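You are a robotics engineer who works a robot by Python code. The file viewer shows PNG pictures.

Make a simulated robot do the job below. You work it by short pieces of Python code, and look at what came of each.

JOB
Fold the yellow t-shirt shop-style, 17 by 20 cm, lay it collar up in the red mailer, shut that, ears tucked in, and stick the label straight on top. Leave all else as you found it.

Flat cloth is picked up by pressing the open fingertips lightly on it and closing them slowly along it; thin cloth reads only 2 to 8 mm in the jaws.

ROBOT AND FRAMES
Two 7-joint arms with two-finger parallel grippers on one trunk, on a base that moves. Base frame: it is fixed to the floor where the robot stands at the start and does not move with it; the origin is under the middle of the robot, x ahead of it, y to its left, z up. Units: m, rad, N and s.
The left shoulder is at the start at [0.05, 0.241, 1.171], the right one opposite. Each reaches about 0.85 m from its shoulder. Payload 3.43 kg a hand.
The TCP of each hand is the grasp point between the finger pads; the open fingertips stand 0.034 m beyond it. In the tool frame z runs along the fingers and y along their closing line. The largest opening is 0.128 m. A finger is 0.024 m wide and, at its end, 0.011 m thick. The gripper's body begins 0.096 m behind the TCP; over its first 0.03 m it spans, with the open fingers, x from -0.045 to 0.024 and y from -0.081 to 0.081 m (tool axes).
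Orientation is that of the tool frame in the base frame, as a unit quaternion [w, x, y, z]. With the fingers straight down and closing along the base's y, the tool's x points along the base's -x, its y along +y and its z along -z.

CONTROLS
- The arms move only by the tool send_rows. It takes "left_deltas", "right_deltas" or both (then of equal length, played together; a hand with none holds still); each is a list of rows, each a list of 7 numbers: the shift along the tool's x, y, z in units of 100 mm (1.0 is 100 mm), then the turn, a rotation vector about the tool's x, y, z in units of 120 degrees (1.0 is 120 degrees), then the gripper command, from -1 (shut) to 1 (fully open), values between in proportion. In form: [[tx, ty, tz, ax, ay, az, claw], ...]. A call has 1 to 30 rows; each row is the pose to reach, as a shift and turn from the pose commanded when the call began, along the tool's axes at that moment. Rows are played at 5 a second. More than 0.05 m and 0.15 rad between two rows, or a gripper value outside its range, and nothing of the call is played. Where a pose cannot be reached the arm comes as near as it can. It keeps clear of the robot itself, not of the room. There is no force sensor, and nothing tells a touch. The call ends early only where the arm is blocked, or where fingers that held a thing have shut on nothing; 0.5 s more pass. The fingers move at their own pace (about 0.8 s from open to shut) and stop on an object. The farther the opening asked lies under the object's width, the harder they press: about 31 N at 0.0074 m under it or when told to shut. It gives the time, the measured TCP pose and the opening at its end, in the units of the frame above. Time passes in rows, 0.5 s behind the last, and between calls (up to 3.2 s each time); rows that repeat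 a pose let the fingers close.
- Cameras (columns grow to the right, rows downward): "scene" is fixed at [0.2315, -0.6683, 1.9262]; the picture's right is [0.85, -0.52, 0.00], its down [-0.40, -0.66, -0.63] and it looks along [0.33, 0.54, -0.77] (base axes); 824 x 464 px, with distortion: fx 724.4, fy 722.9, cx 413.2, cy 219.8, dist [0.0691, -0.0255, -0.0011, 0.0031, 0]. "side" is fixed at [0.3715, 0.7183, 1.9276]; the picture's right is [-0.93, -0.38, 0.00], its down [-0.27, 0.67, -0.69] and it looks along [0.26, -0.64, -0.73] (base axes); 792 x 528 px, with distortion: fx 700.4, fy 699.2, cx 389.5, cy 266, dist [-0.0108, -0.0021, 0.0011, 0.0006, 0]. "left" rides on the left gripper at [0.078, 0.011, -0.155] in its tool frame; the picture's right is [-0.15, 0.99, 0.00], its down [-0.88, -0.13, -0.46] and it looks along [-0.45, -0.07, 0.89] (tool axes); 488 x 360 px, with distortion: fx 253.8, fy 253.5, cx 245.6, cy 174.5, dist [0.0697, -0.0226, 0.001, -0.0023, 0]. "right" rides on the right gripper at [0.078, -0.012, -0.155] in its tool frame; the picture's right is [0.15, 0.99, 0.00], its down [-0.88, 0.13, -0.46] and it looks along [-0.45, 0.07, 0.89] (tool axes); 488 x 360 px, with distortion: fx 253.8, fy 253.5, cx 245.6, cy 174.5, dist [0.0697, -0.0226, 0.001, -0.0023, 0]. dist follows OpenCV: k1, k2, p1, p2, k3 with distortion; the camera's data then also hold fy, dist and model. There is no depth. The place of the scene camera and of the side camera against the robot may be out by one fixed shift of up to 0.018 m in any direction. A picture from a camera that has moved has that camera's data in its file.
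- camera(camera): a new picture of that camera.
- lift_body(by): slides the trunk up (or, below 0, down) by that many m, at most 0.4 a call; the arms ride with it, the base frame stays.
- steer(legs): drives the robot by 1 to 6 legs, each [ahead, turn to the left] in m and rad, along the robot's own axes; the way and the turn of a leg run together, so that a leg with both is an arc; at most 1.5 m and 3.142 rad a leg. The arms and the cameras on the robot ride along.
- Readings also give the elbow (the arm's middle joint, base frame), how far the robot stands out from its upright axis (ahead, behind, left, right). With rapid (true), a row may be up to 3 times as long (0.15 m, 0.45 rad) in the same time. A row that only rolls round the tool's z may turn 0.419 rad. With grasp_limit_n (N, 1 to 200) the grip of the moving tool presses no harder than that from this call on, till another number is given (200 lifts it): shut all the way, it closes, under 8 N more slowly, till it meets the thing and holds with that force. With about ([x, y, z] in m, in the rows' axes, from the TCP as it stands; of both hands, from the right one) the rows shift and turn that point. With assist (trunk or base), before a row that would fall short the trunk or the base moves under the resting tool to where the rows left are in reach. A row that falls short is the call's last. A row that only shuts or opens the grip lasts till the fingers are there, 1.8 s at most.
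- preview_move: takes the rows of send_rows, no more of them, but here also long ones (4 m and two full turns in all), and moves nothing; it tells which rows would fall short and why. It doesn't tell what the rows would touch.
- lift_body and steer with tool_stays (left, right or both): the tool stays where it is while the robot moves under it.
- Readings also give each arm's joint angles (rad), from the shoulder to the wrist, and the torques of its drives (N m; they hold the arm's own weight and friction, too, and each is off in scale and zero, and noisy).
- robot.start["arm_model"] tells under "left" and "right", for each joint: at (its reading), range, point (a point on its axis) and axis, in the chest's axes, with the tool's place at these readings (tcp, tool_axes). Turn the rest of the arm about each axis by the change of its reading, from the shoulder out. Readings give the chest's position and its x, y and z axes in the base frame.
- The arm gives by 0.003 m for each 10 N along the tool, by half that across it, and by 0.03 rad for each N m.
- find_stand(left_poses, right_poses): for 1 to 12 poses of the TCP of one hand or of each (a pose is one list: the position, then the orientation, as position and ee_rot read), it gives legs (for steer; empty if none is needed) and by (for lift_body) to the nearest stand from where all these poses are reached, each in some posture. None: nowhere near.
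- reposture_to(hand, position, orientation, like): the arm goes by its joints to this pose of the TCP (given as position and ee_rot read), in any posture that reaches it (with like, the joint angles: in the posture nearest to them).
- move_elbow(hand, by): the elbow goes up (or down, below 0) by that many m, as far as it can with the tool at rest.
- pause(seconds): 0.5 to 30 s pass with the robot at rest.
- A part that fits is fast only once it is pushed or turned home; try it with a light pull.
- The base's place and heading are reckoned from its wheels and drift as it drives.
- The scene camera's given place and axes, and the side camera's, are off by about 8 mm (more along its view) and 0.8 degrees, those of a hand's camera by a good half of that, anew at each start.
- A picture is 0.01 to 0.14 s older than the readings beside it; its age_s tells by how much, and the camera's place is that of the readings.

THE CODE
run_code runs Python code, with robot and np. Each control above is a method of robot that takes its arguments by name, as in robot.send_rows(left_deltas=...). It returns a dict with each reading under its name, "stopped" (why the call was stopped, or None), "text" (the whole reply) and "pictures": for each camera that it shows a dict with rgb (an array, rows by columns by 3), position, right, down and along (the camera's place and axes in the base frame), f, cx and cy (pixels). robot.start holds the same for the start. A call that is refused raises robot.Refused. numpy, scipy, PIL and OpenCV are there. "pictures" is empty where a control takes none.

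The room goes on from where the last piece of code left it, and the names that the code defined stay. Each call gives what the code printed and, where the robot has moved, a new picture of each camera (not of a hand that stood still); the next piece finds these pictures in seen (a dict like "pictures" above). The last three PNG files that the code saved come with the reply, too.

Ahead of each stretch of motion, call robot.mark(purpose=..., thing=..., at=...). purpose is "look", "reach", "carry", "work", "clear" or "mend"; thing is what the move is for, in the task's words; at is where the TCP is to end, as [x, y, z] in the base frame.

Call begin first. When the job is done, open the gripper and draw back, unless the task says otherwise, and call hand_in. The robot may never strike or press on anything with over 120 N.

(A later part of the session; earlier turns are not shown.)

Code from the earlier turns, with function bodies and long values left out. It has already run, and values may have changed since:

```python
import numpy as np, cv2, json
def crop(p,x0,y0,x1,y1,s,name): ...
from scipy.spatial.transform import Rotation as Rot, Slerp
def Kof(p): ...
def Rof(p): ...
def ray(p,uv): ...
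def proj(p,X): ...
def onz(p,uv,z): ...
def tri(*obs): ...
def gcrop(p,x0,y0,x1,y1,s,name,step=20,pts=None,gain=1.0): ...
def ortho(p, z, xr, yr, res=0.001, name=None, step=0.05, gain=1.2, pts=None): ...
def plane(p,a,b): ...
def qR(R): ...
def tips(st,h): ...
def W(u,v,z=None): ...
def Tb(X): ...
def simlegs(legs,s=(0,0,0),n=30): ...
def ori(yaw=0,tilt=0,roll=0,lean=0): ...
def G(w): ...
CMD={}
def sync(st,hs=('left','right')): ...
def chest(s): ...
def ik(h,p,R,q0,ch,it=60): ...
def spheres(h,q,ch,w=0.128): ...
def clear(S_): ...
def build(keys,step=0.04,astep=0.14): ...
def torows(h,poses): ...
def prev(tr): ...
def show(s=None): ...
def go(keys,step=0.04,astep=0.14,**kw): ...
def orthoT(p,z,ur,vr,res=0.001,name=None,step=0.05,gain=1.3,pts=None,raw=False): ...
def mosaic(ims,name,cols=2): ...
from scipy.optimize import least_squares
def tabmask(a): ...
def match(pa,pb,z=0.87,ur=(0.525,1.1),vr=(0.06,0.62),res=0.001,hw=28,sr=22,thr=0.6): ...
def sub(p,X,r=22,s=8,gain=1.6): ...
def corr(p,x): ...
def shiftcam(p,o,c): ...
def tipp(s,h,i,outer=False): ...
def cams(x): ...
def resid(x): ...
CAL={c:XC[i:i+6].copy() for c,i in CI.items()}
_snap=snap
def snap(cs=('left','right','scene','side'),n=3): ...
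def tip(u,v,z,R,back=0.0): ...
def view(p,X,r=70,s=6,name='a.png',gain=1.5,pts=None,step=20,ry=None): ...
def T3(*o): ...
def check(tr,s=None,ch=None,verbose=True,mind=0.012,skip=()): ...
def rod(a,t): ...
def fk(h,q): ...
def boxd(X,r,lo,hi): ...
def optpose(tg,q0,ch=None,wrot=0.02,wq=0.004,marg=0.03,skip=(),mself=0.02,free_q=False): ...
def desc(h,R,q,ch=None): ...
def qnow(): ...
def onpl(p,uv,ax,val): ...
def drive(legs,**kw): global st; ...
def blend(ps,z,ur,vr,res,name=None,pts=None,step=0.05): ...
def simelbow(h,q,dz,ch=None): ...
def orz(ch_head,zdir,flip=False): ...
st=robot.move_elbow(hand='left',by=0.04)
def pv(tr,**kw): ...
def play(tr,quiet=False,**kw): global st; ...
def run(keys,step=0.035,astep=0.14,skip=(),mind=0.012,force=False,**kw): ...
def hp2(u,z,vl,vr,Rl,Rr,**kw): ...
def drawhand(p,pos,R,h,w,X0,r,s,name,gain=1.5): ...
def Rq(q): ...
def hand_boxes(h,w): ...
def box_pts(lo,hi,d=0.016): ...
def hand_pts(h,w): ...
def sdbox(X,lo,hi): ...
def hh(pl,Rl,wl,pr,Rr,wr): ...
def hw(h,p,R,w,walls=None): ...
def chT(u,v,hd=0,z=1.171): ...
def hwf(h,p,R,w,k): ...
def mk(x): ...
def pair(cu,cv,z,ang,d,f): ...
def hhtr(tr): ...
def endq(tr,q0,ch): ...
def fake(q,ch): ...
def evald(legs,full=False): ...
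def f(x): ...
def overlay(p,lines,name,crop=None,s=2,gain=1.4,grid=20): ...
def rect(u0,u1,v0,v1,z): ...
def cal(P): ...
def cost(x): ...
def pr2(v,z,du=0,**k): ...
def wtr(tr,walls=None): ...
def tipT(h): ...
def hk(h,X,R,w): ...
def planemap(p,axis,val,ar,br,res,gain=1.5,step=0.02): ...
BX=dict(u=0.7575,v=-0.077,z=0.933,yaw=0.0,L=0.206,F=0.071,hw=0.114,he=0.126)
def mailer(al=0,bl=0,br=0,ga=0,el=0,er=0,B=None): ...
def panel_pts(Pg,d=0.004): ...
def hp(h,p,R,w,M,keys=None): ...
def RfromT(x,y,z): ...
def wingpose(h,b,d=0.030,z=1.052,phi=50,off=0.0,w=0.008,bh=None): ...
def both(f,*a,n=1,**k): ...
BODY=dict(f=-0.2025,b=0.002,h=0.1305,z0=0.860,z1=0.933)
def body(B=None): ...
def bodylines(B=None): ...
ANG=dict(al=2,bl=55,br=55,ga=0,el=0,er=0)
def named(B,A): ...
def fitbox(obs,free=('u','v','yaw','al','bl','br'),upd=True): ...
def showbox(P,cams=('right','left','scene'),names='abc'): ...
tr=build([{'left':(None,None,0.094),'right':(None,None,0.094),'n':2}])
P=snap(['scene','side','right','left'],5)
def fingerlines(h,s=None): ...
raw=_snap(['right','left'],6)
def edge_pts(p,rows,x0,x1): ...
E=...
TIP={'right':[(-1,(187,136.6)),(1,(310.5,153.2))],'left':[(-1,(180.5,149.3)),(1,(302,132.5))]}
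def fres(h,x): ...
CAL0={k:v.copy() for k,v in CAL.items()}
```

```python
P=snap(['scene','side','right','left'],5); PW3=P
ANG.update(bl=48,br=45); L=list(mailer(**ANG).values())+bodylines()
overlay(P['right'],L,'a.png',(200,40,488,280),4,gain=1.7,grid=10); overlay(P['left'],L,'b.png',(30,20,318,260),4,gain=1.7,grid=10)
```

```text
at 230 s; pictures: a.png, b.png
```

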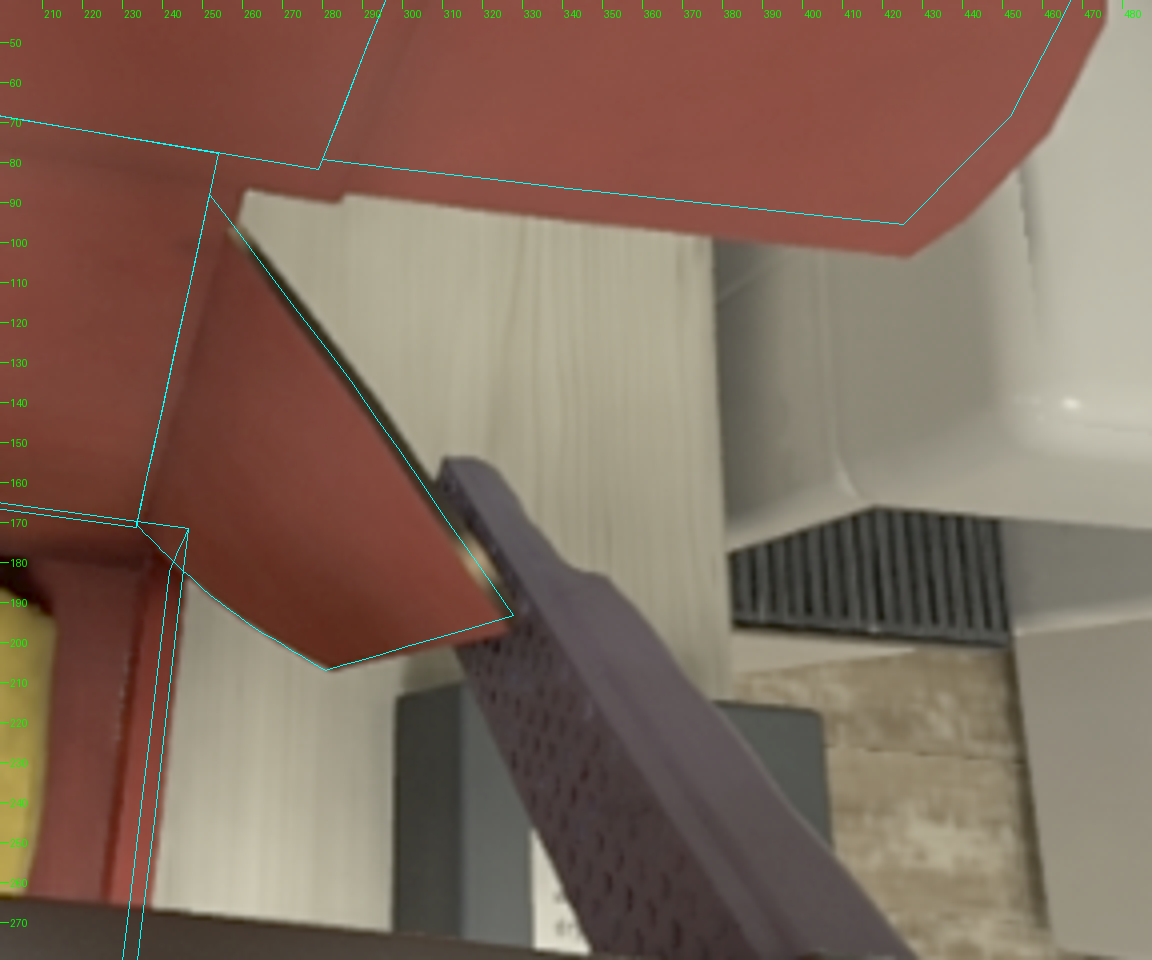

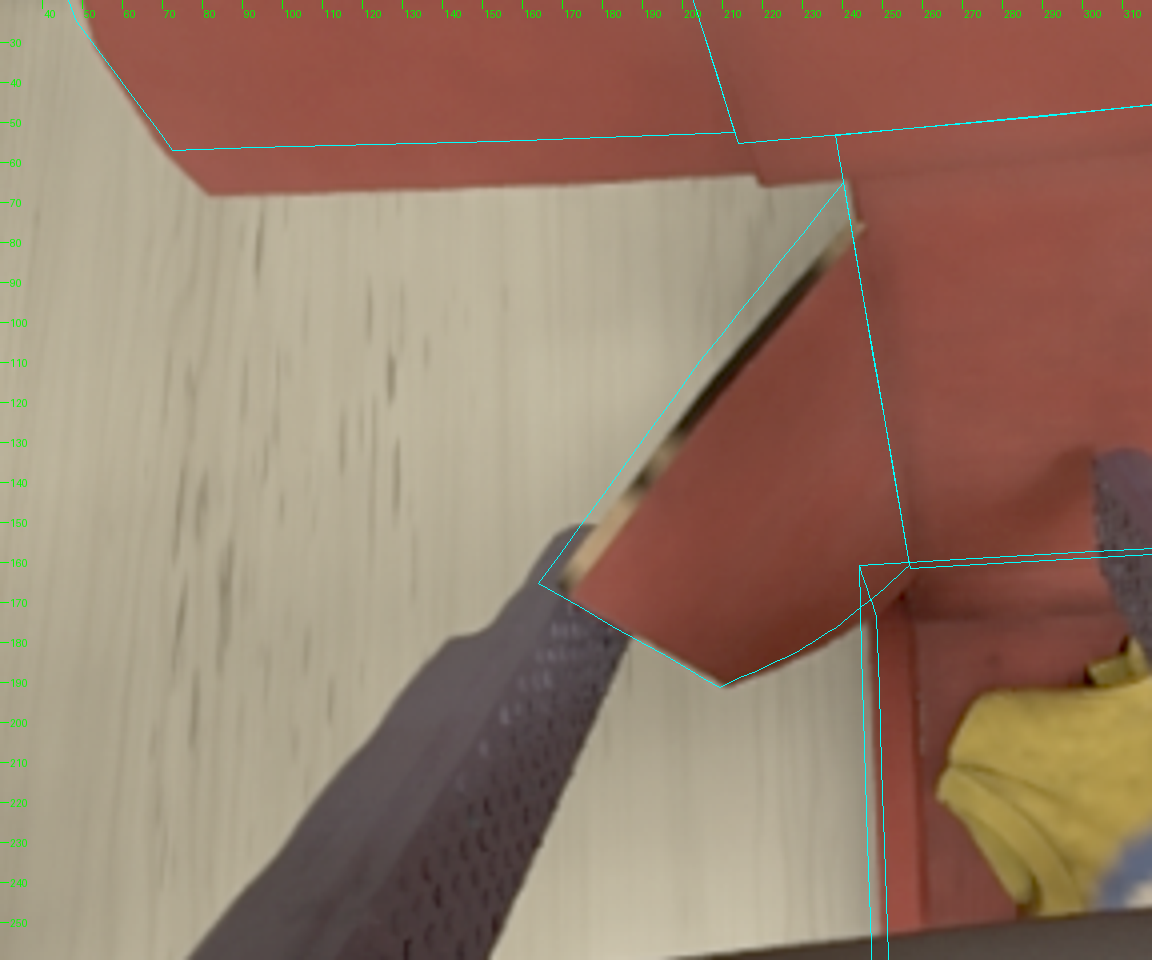

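```python
DR=np.array([-0.0037,0,0,0.])   # du,dv,dyaw about (0.65,-0.08), dz
def drifted(p,d):
    Rz=Rot.from_euler('z',d[2]); c=W(0.65,-0.08,0); q=dict(p); q['position']=c+Rz.apply(np.array(p['position'])-c)+W(d[0],d[1],d[3])
    for k in ('right','down','along'): q[k]=Rz.apply(p[k])
    return q
def cal(P):
    o={c:corr(p,CAL[c]) for c,p in P.items() if c in CAL}
    for c in ('scene','side'):
        if c in o: o[c]=drifted(o[c],DR)
    return o
def resid(p,N,k,uv):
    if isinstance(k,str):
        X=W(*N[k]); return list((proj(p,X)-uv)*np.linalg.norm(X-p['position'])/p['f']*1000)
    A,B_=W(*N[k[0]]),W(*N[k[1]]); d=ray(p,uv); d=d[1] if isinstance(d,tuple) else d; n=np.cross(B_-A,d); return [1000*(A-p['position'])@n/np.linalg.norm(n)]
obsF=[('scene','FLt',(372.3,261.2)),('scene','FRb',(431,415)),('scene','BRb',(549.3,370.5)),('scene','BRt',(555.2,348.6)),('scene','etl',(470,113.5)),('scene','etr',(596.3,307)),
 ('side','FLb',(452.8,372.8)),('side','BLb',(360.5,326.5)),('side','FRt',(519,260)),('side','etl',(336,241.3))]
R_,L_=P['right'],P['left']
obsH=[(R_,'hr',(285,90)),(R_,'etr',(426.5,103.5)),(R_,'wcr',(325,196)),(R_,'wmr',(282,207)),(L_,'hl',(219.5,66)),(L_,'etl',(81.5,68.3)),(L_,'wcl',(172,169)),(L_,'wml',(210.5,191)),
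 (R_,('FRt','BRt'),(245.3,187)),(R_,('FRt','BRt'),(237.5,266)),(L_,('FLt','BLt'),(246.5,177)),(L_,('FLt','BLt'),(249.5,253))]
base={c:corr(p,CAL[c]) for c,p in _snap(['scene','side'],1).items()}
def unp(x):
    B=dict(BX,u=x[0],v=x[1],yaw=x[2],L=x[6],he=x[7]); A=dict(ANG,al=x[3]*100,bl=x[4]*100,br=x[5]*100); return B,A
def f(x):
    N=named(*unp(x)); r=[]
    for c,k,uv in obsF: r+=resid(drifted(base[c],x[8:12]),N,k,uv)
    for p,k,uv in obsH: r+=resid(p,N,k,uv)
    return np.r_[r,x[11]/0.001,(x[6]-0.206)/0.002]
s=least_squares(f,[BX['u'],BX['v'],BX['yaw'],.01,.48,.45,.206,.126,-0.0037,0,0,0],loss='soft_l1'); print(s.x.round(4)); print(s.fun.round(1))
```

```text
[ 0.7447 -0.0802 -0.0393  0.017   0.4616  0.4581  0.2046  0.1254 -0.0043
 -0.003   0.009  -0.0008]
[ 0.4 -0.9  0.3 -0.1 -0.8  0.3 -0.3 -0.5 -0.7  2.1  0.   1.9 -0.3 -0.1
 -0.3 -0.3 -0.1 -2.5 -0.1  2.4 -1.9 -0.8 -0.2 -1.1  3.1  1.6  0.5  1.6
  0.4 -1.2 -1.1 -1.1 -3.4  0.4 -0.1  1.3 -1.6 -0.5 -0.  -0.  -0.8 -0.7]
at 230 s; pictures: none, as the robot has not moved
```

```python
B,A=unp(s.x); BX.update(B); ANG.update(A); DR=s.x[8:12].copy()
def lidframe(h,al,B=None):
    B=B or BX; sg=1 if h=='left' else -1; al=np.radians(al); c,s_=np.cos(B['yaw']),np.sin(B['yaw'])
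    U=np.array([c,s_,0]);V=np.array([-s_,c,0]);Z=np.array([0,0,1.])
    return np.array([B['u'],B['v'],B['z']])+sg*B['hw']*V, Z*np.cos(al)-U*np.sin(al), -U*np.cos(al)-Z*np.sin(al), sg*V
def strad(h,al,s,m1,y1,psi,w):
    O,S,M,Y=lidframe(h,al); ps=np.radians(psi); f=M*np.cos(ps)-Y*np.sin(ps); c=M*np.sin(ps)+Y*np.cos(ps)
    R=RfromT(S,np.cross(f,S),f); return (tip(*(O+s*S+m1*M+y1*Y-w/2*c),R),R,w)
def strad2(h,al,s,m2,y2,psi,w): return strad(h,al,s,m2+w*np.sin(np.radians(psi)),y2+w*np.cos(np.radians(psi)),psi,w)
def free(h,m,y,z,bh,phi,w):
    O,S,M,Y=lidframe(h,0); bh=np.radians(bh); ph=np.radians(phi); eh=Y*np.cos(bh)+M*np.sin(bh)
    zt=-(np.cos(ph)*eh+np.sin(ph)*S); xt=-np.sin(ph)*eh+np.cos(ph)*S; R=RfromT(xt,np.cross(zt,xt),zt); X=O+m*M+y*Y; X[2]=z
    return (tip(*X,R),R,w)
a0=ANG['al']
kR=[both(free,0.066,0.026,1.083,76,42,0.08),both(free,0.070,0.066,1.093,48,28,0.05),both(free,0.036,0.078,1.093,19,11,0.047),both(strad,a0,0.158,0.026,0.05,90,0.047)]
kS=[both(strad,a0,0.158,0.05*np.sin(np.radians(b))-0.011,0.05*np.cos(np.radians(b))+0.002,90,0.047) for b in (48,60,72,84)]+[both(strad,a0,0.158,0.039,-0.002,90,0.047)]
kC=[both(strad,al,0.158,0.039,-0.002,np.interp(al,[8,42],[90,66]),0.047) for al in (7,13,19,25,31,37,43,49,55,61)]
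kD=[both(strad2,64,0.158,-0.0035,-0.021,56,0.054),both(strad2,66,0.158,-0.0035,-0.020,46,0.062)]+[both(strad2,al,0.158,-0.0035,-0.020,44,0.062) for al in (72,78,84,88)]
trR=build(kR,0.035,0.14); M0=mailer(**ANG)
for h in trR: print(h,[min(hp(h,*x,M0).values()) for x in trR[h]])
tr=build(kR+kS+kC+kD,0.035,0.14); check(tr,skip=('lid','box')); print(hhtr(tr))
n=len(build(kR+kS)['left']); print(n,pv({h:v[:n] for h,v in tr.items()}))
for h in tr:
    q=np.array(st[h+'_joint angles']); Q=[]
    for p,R,w in tr[h]: q,e=ik(h,p,R,q,chest(st)); Q.append(q)
    print(h,np.round(np.array(Q)[::4],2))
```

```text
left [(0.0128, 'g-'), (0.0158, 'f-'), (0.0162, 'f-'), (0.021, 'f-'), (0.0252, 'f-'), (0.0293, 'f-'), (0.0285, 'f+'), (0.0234, 'f+'), (0.0193, 'f+'), (0.0171, 'f+'), (0.0179, 'f+'), (0.0214, 'f+'), (0.0132, 'f+'), (0.0074, 'f+'), (0.0089, 'f+')]
right [(0.0107, 'f+'), (0.0145, 'f+'), (0.0159, 'f+'), (0.0206, 'f+'), (0.0248, 'f+'), (0.029, 'f+'), (0.0288, 'f-'), (0.0236, 'f-'), (0.0194, 'f-'), (0.0171, 'f-'), (0.0178, 'f-'), (0.0212, 'f-'), (0.013, 'f-'), (0.0071, 'f-'), (0.0086, 'f-')]
left n 38 ikerr 0.0002 {} q [ 1.78  1.09 -2.    1.92 -0.83  0.88 -2.73] elbowT [0.389 0.423 1.194]
right n 38 ikerr 0.0002 {'bottle': (0.046, 14), 'disp': (0.012, 37)} q [ 1.58  1.14 -1.77  2.03 -1.05  0.84 -2.46] elbowT [ 0.384 -0.599  1.167]
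arm-arm (0.089, 0) OK
(np.float64(0.128), 0)
20 True
left [[ 2.41  0.64 -2.15  2.16 -1.82  1.04  1.51]
 [ 2.49  1.19 -2.29  2.34 -1.88  0.68  0.83]
 [ 2.23  1.4  -2.22  2.01 -0.61  0.52 -0.93]
 [ 1.76  1.09 -1.99  1.39  0.1   1.11 -1.77]
 [ 1.6   0.81 -1.92  1.04  0.23  1.42 -1.88]
 [ 1.6   0.87 -1.91  1.23  0.21  1.28 -1.99]
 [ 1.61  0.84 -1.88  1.25  0.    1.44 -2.34]
 [ 1.63  0.97 -1.88  1.52 -0.23  1.26 -2.66]
 [ 1.75  0.94 -1.93  1.59 -0.47  1.25 -2.64]
 [ 1.79  1.06 -1.99  1.87 -0.77  0.96 -2.7 ]]
right [[ 2.05  0.69 -1.74  2.16 -1.94  1.38  1.49]
 [ 2.03  1.21 -1.74  2.43 -2.03  0.97  1.  ]
 [ 1.88  1.48 -1.82  2.17 -1.04  0.46 -0.5 ]
 [ 1.57  1.23 -1.7   1.6  -0.06  0.92 -1.65]
 [ 1.46  0.95 -1.66  1.28  0.06  1.21 -1.8 ]
 [ 1.44  0.98 -1.64  1.43  0.05  1.08 -1.9 ]
 [ 1.45  0.95 -1.62  1.44 -0.15  1.26 -2.21]
 [ 1.44  1.06 -1.62  1.68 -0.38  1.12 -2.5 ]
 [ 1.57  1.02 -1.68  1.73 -0.63  1.16 -2.44]
 [ 1.6   1.11 -1.75  1.99 -0.98  0.92 -2.45]]
at 230 s; pictures: scene, side
```

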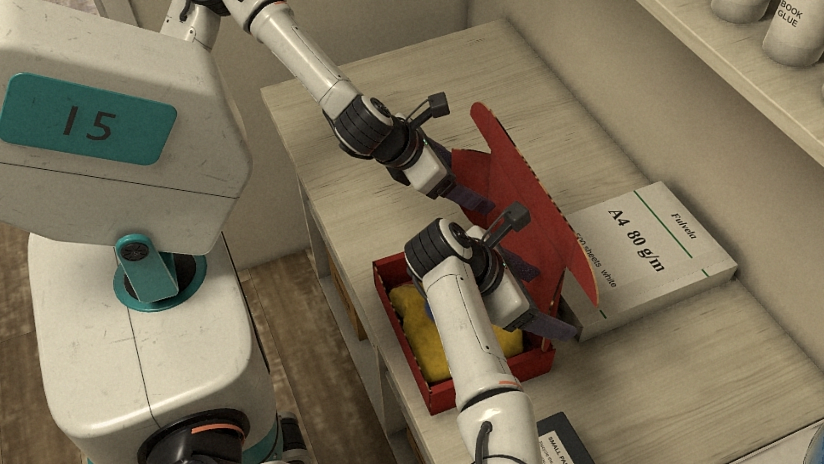

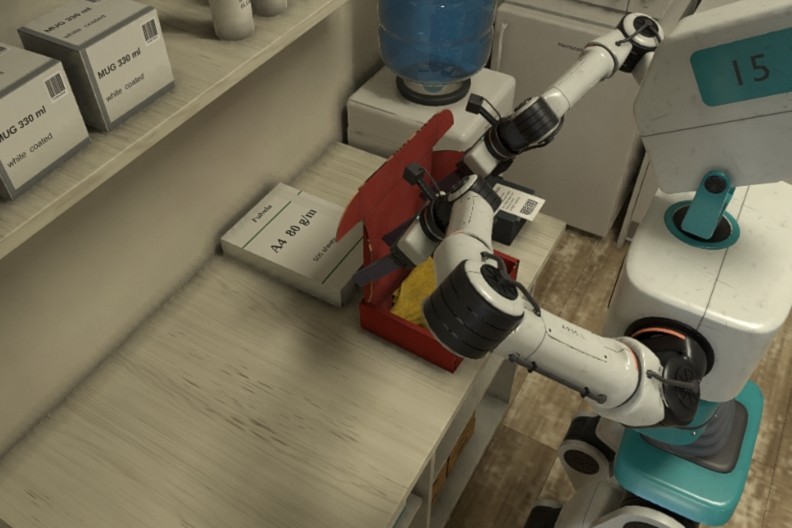

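```python
kR=[both(free,0.064,0.026,1.083,72,42,0.08),both(free,0.069,0.066,1.093,42,28,0.05),both(free,0.036,0.080,1.093,17,11,0.047),both(strad,a0,0.158,0.026,0.052,90,0.047)]
trR=build(kR,0.035,0.14)
for h in trR: print(h,min(min(hp(h,*x,M0).values()) for x in trR[h]))
tr=build(kR+kS,0.035,0.14)
if pv(tr):
    robot.mark(purpose='work',thing='red mailer',at=[float(x) for x in kC[4]['right'][0]])
    tr=build(kR+kS+kC[:5],0.035,0.14); print(len(tr['left']))
    play(tr)
    P=snap(['scene','side','right','left'],4); ANG.update(al=31,bl=96,br=96); showbox(P)
```

```text
left (0.0098, 'f+')
right (0.0095, 'f-')
25
left T [0.6623 0.062  1.0653] err [-0.0006  0.0007  0.0004] rot 0.006 w 0.0468 elbowT [0.449 0.379 1.162] q [ 1.55  0.86 -1.78  1.25 -0.06  1.44 -2.3 ]
right T [ 0.6517 -0.2167  1.0653] err [-0.0004 -0.002   0.0004] rot 0.004 w 0.0476 elbowT [ 0.428 -0.568  1.141] q [ 1.42  0.96 -1.57  1.44 -0.18  1.27 -2.19]
t 235.3 chestT [ 0.183 -0.085  1.17 ] stopped None
at 235 s; pictures: scene, right, left, side, a.png, b.png, c.png
```

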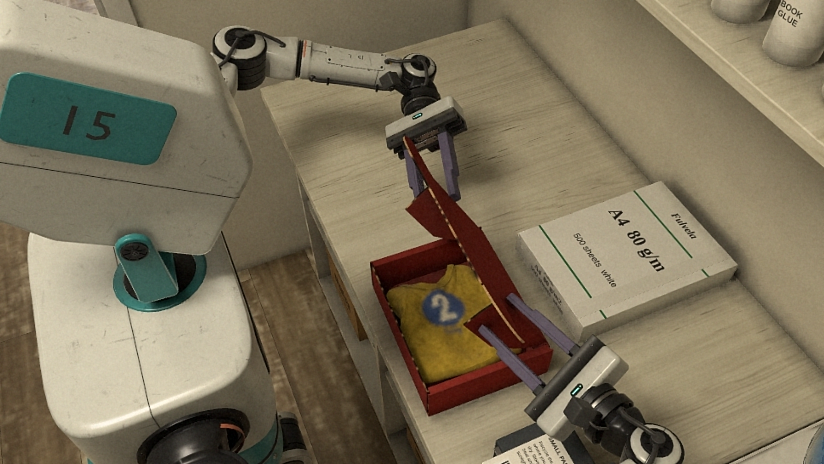

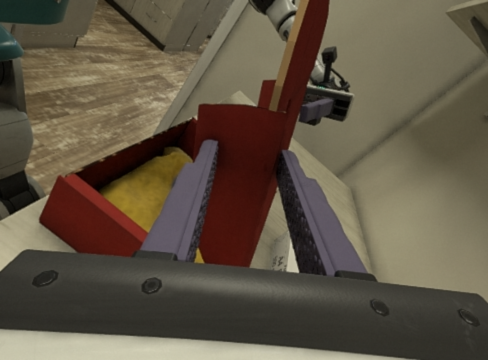

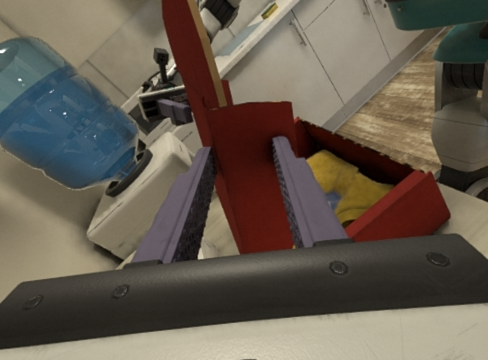

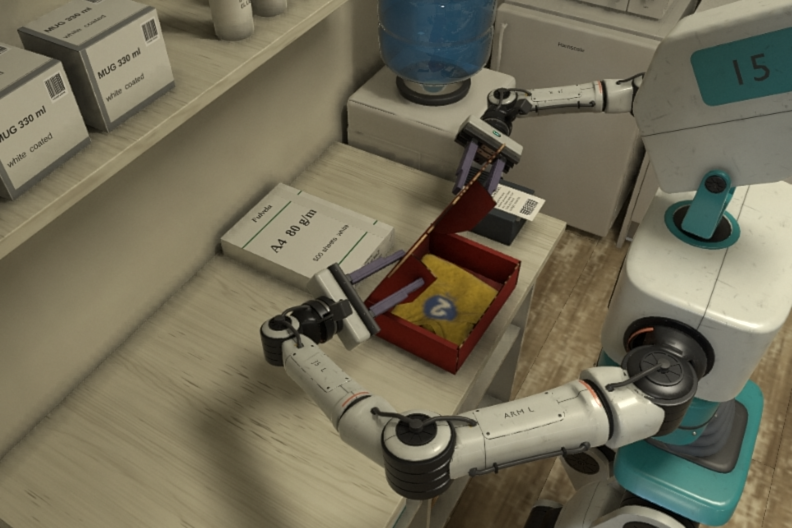

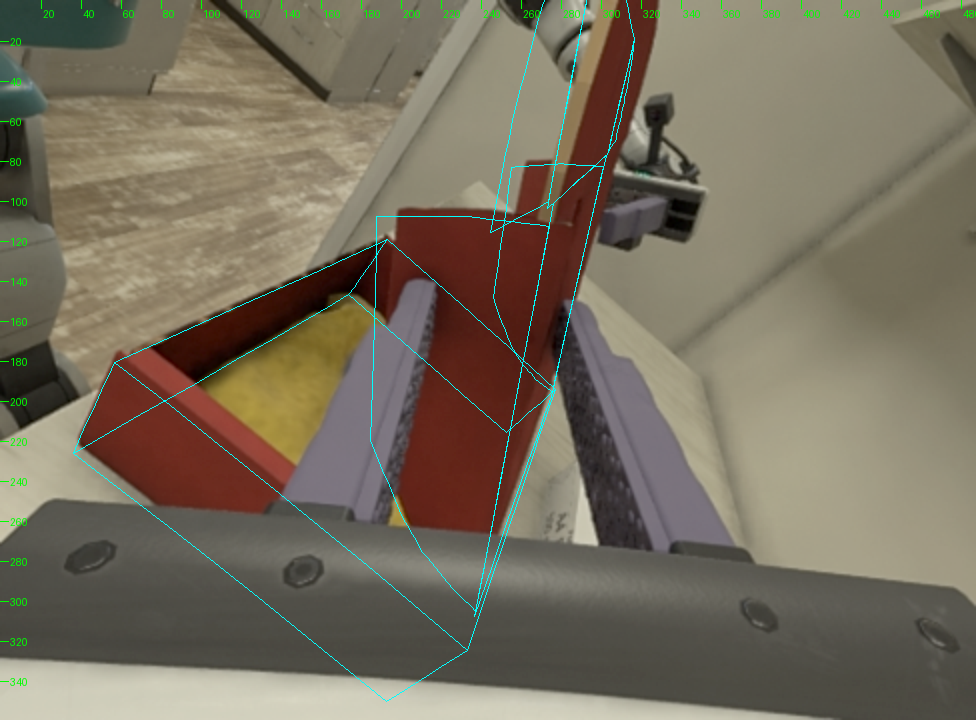

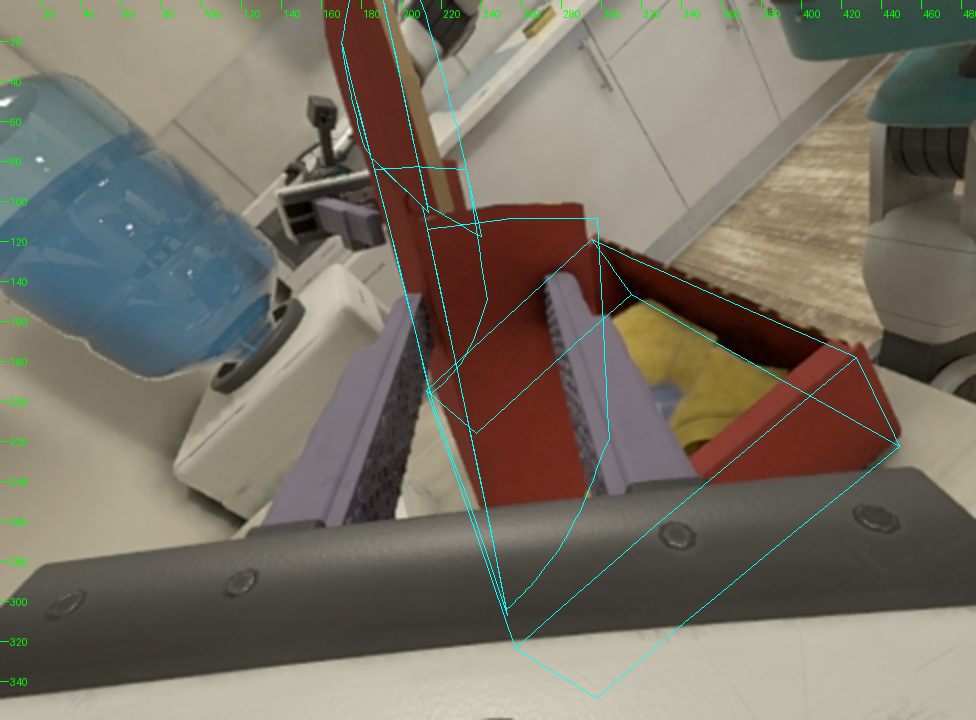

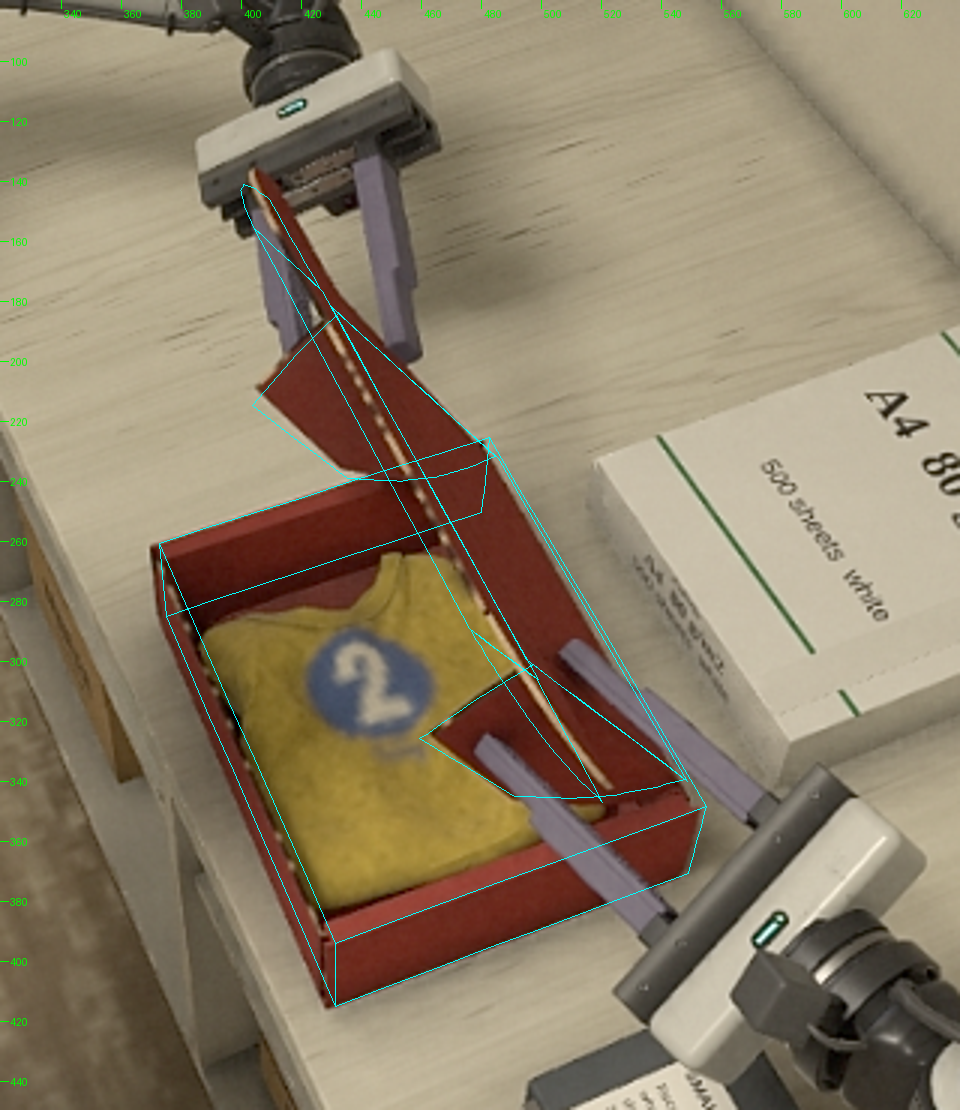

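```python
PL1=P
gcrop(P['scene'],360,190,570,430,5,'a.png',gain=1.7,step=10); gcrop(P['side'],350,170,530,380,5,'b.png',gain=1.7,step=10)
S_,D_,R_,L_=P['scene'],P['side'],P['right'],P['left']
obs=[(S_,'FLt',(369.8,261.8)),(S_,'FRb',(427.7,415.8)),(S_,'wcl',(404.7,208.8)),(S_,'wcr',(462.5,326)),(S_,'wml',(433.5,236)),(R_,'FRt',(57.5,175.5)),(R_,'wcr',(198.5,104.5)),(L_,'FLt',(430.5,171)),(L_,'FLb',(450,216)),(L_,'wcl',(291,101.5)),(R_,'wcl',(262.5,80)),(L_,'wcr',(228,80))]
fitbox(obs); showbox(P,('scene',),'c')
```

```text
{'u': 0.7396, 'v': -0.0817, 'yaw': -0.0433} {'al': 27.4, 'bl': 92.1, 'br': 92.3, 'ga': 0.0, 'el': 0.0, 'er': 0.0}
[('FLt', [0.7, 0.2]), ('FRb', [0.7, 1.5]), ('wcl', [-0.0, 0.1]), ('wcr', [0.6, -1.3]), ('wml', [-0.2, -0.0]), ('FRt', [-7.7, 1.5]), ('wcr', [-4.0, -2.0]), ('FLt', [0.5, 4.0]), ('FLb', [2.8, 4.8]), ('wcl', [-0.2, 1.3]), ('wcl', [-1.7, -0.8]), ('wcr', [-1.7, 0.3])]
at 235 s; pictures: a.png, b.png, c.png
```

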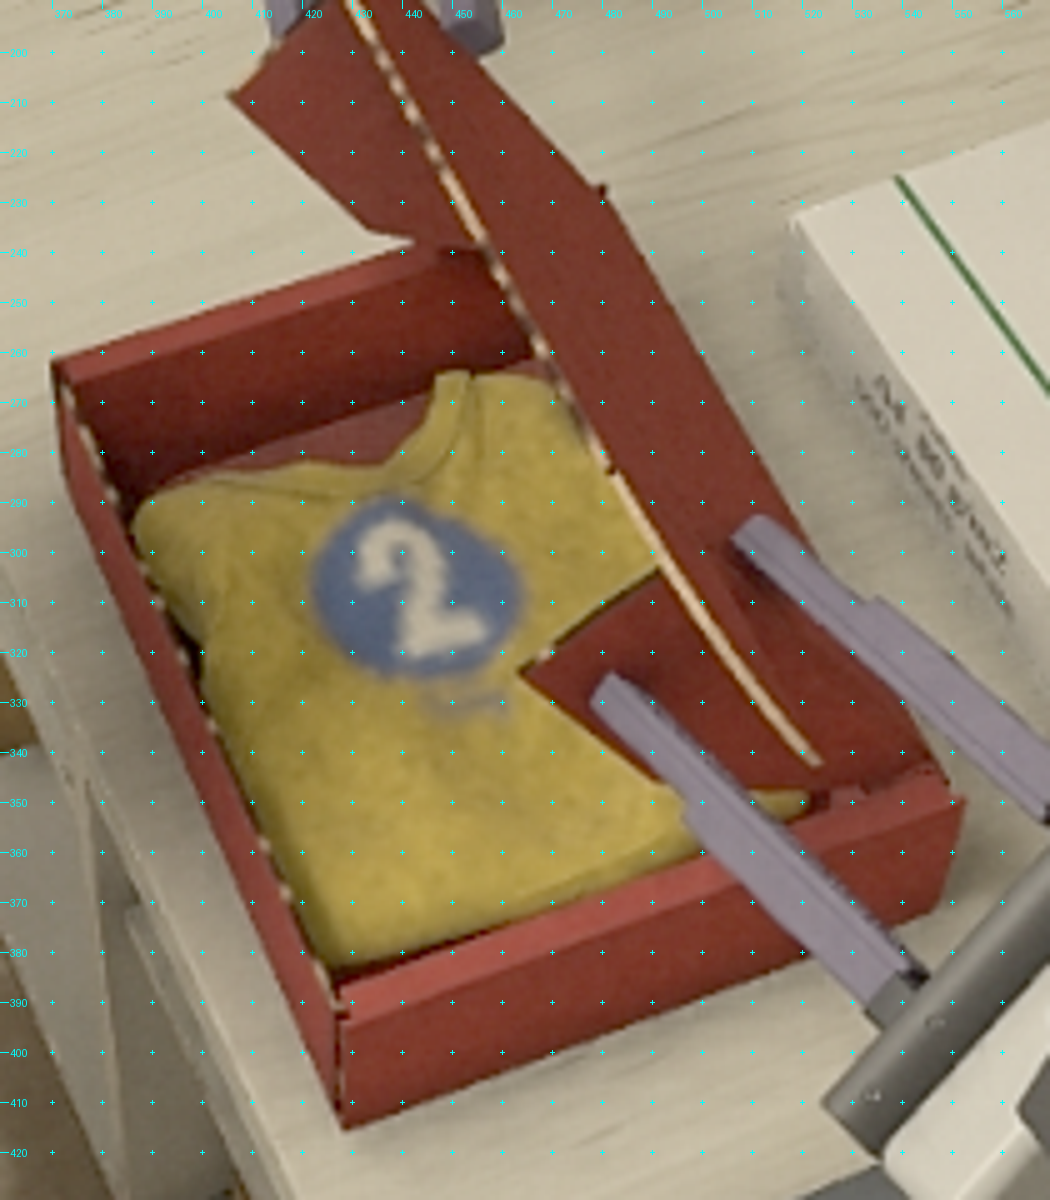

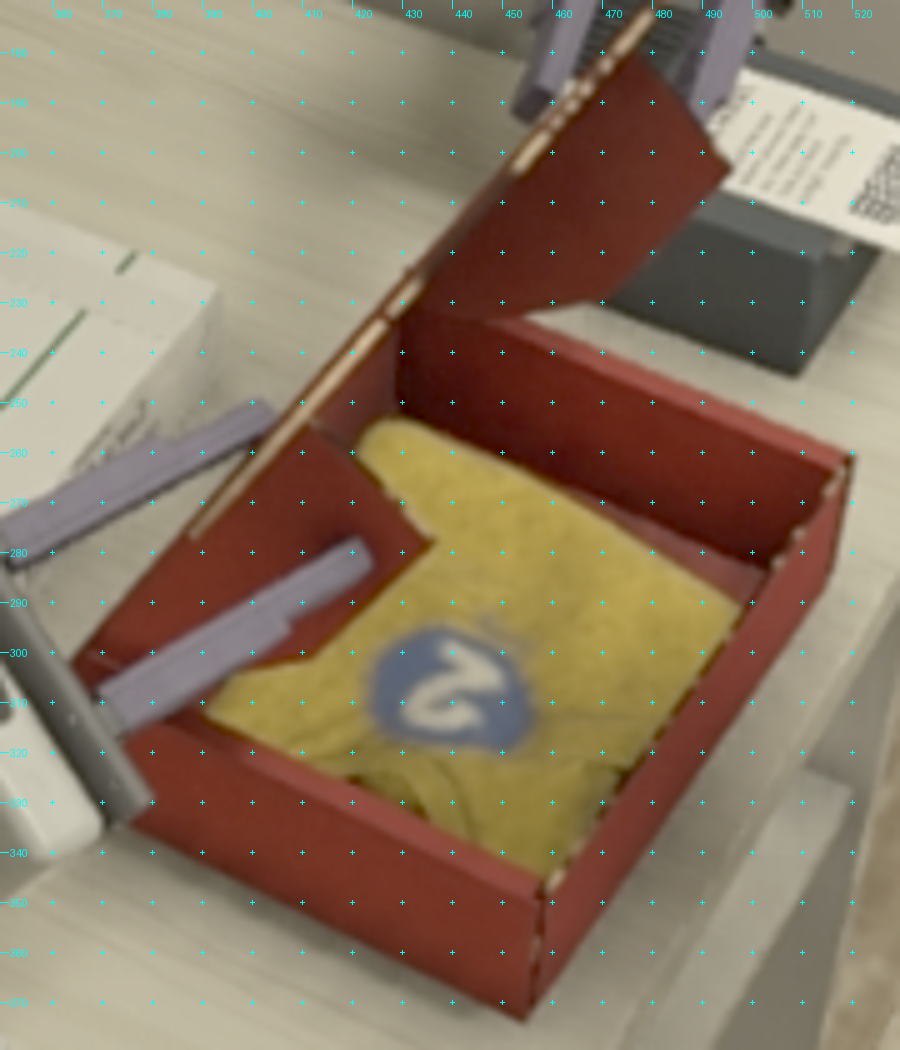

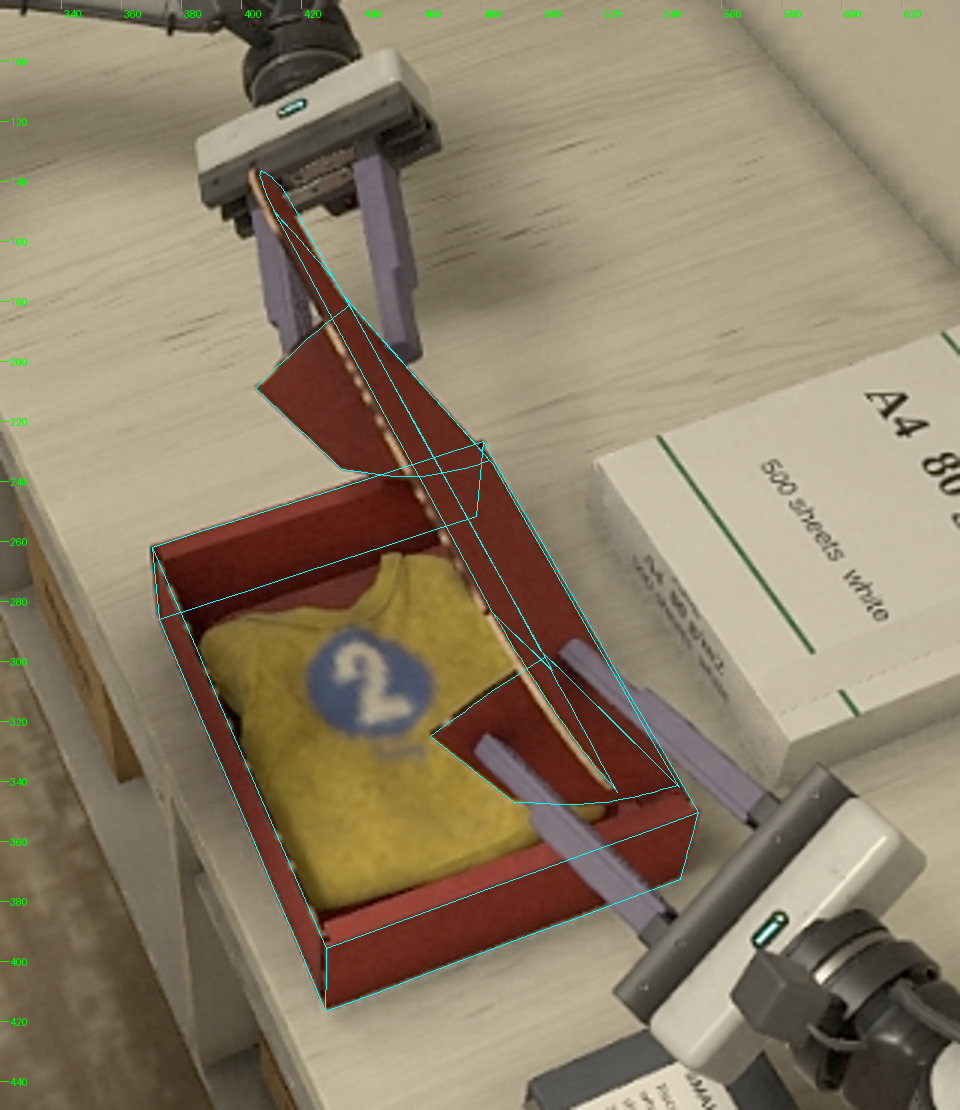

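```python
print('FRb',T3((S_,(428.5,415.5)),(D_,(516,284.5)))); print('FLb',T3((S_,(372.5,285)),(D_,(454.6,373.8)))); print('FRt',T3((S_,(427,393)),(D_,(520.7,260.7)))); print('FLt',T3((S_,(369.8,261.8)),(D_,(457.5,349))))
print('FLb hand',T3((L_,(450,216)),(D_,(454.6,373.8))),T3((L_,(450,216)),(S_,(372.5,285)))); print('FRt hand',T3((R_,(57.5,175.5)),(D_,(520.7,260.7))))
print(Tb(onz(S_,(545.8,371.5),0.86)),body()['BRb'])
obs+= [(D_,'FLb',(454.6,373.8)),(D_,'FRt',(520.7,260.7)),(D_,'wcr',(496,203.3)),(D_,'wcl',(436.5,278)),(D_,'etl',(388,277)),(S_,'BRb',(545.8,371.5)),(S_,'BRt',(552.7,349.3)),(S_,'etr',(523.5,342.5))]
fitbox(obs,free=('u','v','yaw','al','bl','br','ga'))
overlay(R_,bodylines(),'a.png',(20,100,220,280),5,gain=1.8,grid=10); overlay(L_,bodylines(),'b.png',(280,100,480,280),5,gain=1.8,grid=10)
```

```text
FRb (array([ 0.5333, -0.2017,  0.86  ]), [0.0003, 0.0003])
FLb (array([0.5433, 0.059 , 0.8609]), [0.0002, 0.0002])
FRt (array([ 0.5318, -0.1989,  0.9335]), [0.0002, 0.0002])
FLt (array([0.5426, 0.0573, 0.934 ]), [0.0004, 0.0004])
FLb hand (array([0.5425, 0.0578, 0.8631]), [0.0022, 0.0022]) (array([0.5426, 0.0564, 0.8651]), [0.0, 0.0])
FRt hand (array([ 0.5327, -0.1987,  0.9333]), [0.0007, 0.0007])
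[ 0.7364 -0.2099  0.86  ] [ 0.736  -0.2122  0.86  ]
{'u': 0.7402, 'v': -0.08, 'yaw': -0.0398} {'al': 27.4, 'bl': 92.9, 'br': 93.2, 'ga': 25.6, 'el': 0.0, 'er': 0.0}
[('FLt', [0.4, -0.6]), ('FRb', [1.3, 0.2]), ('wcl', [0.0, -0.2]), ('wcr', [0.5, -3.5]), ('wml', [-0.2, -0.5]), ('FRt', [-5.4, 1.8]), ('wcr', [-2.1, -1.7]), ('FLt', [1.7, 4.6]), ('FLb', [4.1, 5.6]), ('wcl', [-0.2, 1.4]), ('wcl', [-1.5, -0.7]), ('wcr', [-1.9, 1.2]), ('FLb', [0.2, 0.1]), ('FRt', [0.7, -2.1]), ('wcr', [1.4, 0.4]), ('wcl', [0.9, -0.2]), ('etl', [-1.0, 0.4]), ('BRb', [0.9, 0.3]), ('BRt', [-0.5, -0.0]), ('etr', [0.9, 1.6])]
at 235 s; pictures: a.png, b.png
```

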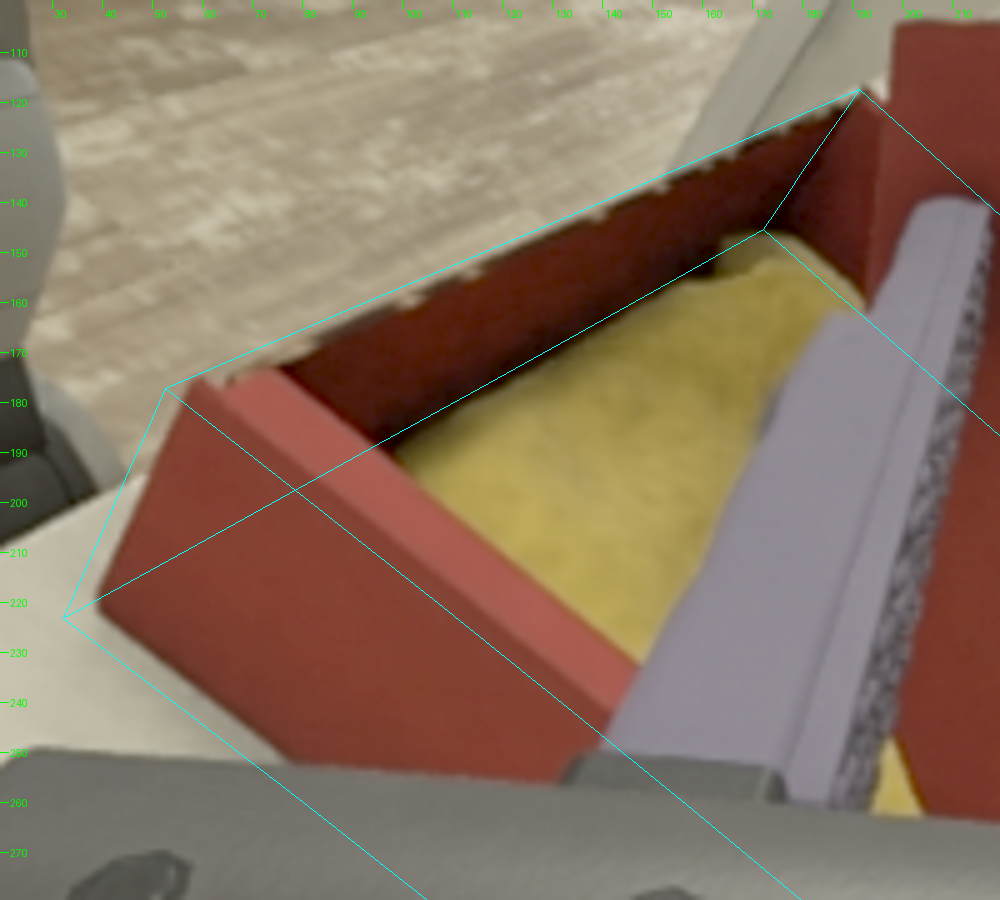

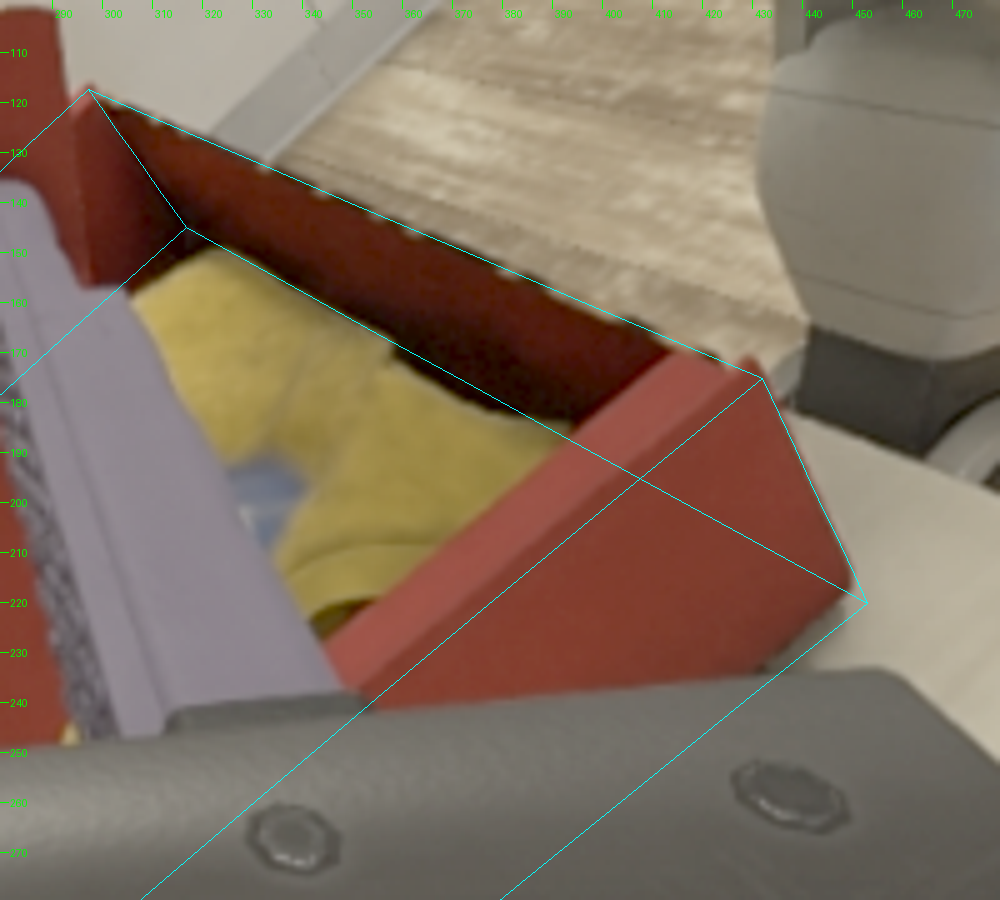

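```python
ANG['ga']=0; BODY['h']=0.1285
def e1(h,al):
    p,R,w=CMD[h]; O,S,M,Y=lidframe(h,al); y=Tb(R.apply([0,1,0])); c=y if y@M+y@Y>0 else -y; X=tipT(h)+w/2*c-O; X2=X-w*c
    return np.round([X@S,X@M,X@Y,X2@M,X2@Y],4)
for h in ('left','right'): print(h,e1(h,27.4))
s1,m1=0.1555,0.0445
def kk(al,psi,y1=-0.003): return both(strad,al,s1,m1,y1,psi,(m1+0.0025)/np.sin(np.radians(psi)))
kC=[kk(32,72),kk(37,69),kk(42,67),kk(47,66),kk(52,66),kk(57,66)]
tr=build(kC); check(tr,skip=('lid','box'))
for h in tr: print(h,hp(h,*tr[h][-1],mailer(57,95,95)))
if pv(tr):
    robot.mark(purpose='work',thing='red mailer',at=[float(x) for x in kC[-1]['right'][0]])
    play(tr)
    P=snap(['scene','side','right','left'],4); ANG.update(al=57,bl=95,br=95); showbox(P)
```

```text
left [ 0.1532  0.0449 -0.002  -0.0001 -0.0151]
right [ 0.1531  0.0448 -0.002  -0.0002 -0.0152]
left n 6 ikerr 0.0002 {} q [ 1.54  1.   -1.77  1.56 -0.31  1.23 -2.65] elbowT [0.414 0.408 1.161]
right n 6 ikerr 0.0000 {'disp': (0.023, 5)} q [ 1.38  1.08 -1.57  1.72 -0.43  1.09 -2.52] elbowT [ 0.398 -0.589  1.14 ]
arm-arm (0.362, 0) OK
left {'lid': (0.0037, 'f-'), 'flap': (0.0357, 'f-'), 'wl': (-0.0005, 'f+'), 'el': (0.0401, 'g-'), 'wr': (0.1984, 'f-'), 'er': (0.2135, 'f-')}
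right {'lid': (0.0037, 'f+'), 'flap': (0.0357, 'f+'), 'wl': (0.1984, 'f+'), 'el': (0.2135, 'f+'), 'wr': (-0.0005, 'f-'), 'er': (0.0401, 'g+')}
left T [0.6103 0.0573 1.0118] err [-0.0009  0.0004  0.0001] rot 0.007 w 0.0508 elbowT [0.413 0.408 1.161] q [ 1.55  1.01 -1.78  1.57 -0.3   1.23 -2.66]
right T [ 0.5999 -0.2071  1.012 ] err [-0.0009 -0.0009  0.0003] rot 0.005 w 0.0512 elbowT [ 0.396 -0.59   1.141] q [ 1.4   1.08 -1.59  1.73 -0.42  1.08 -2.52]
t 237.0 chestT [ 0.183 -0.085  1.169] stopped None
at 237 s; pictures: scene, right, left, side, a.png, b.png, c.png
```

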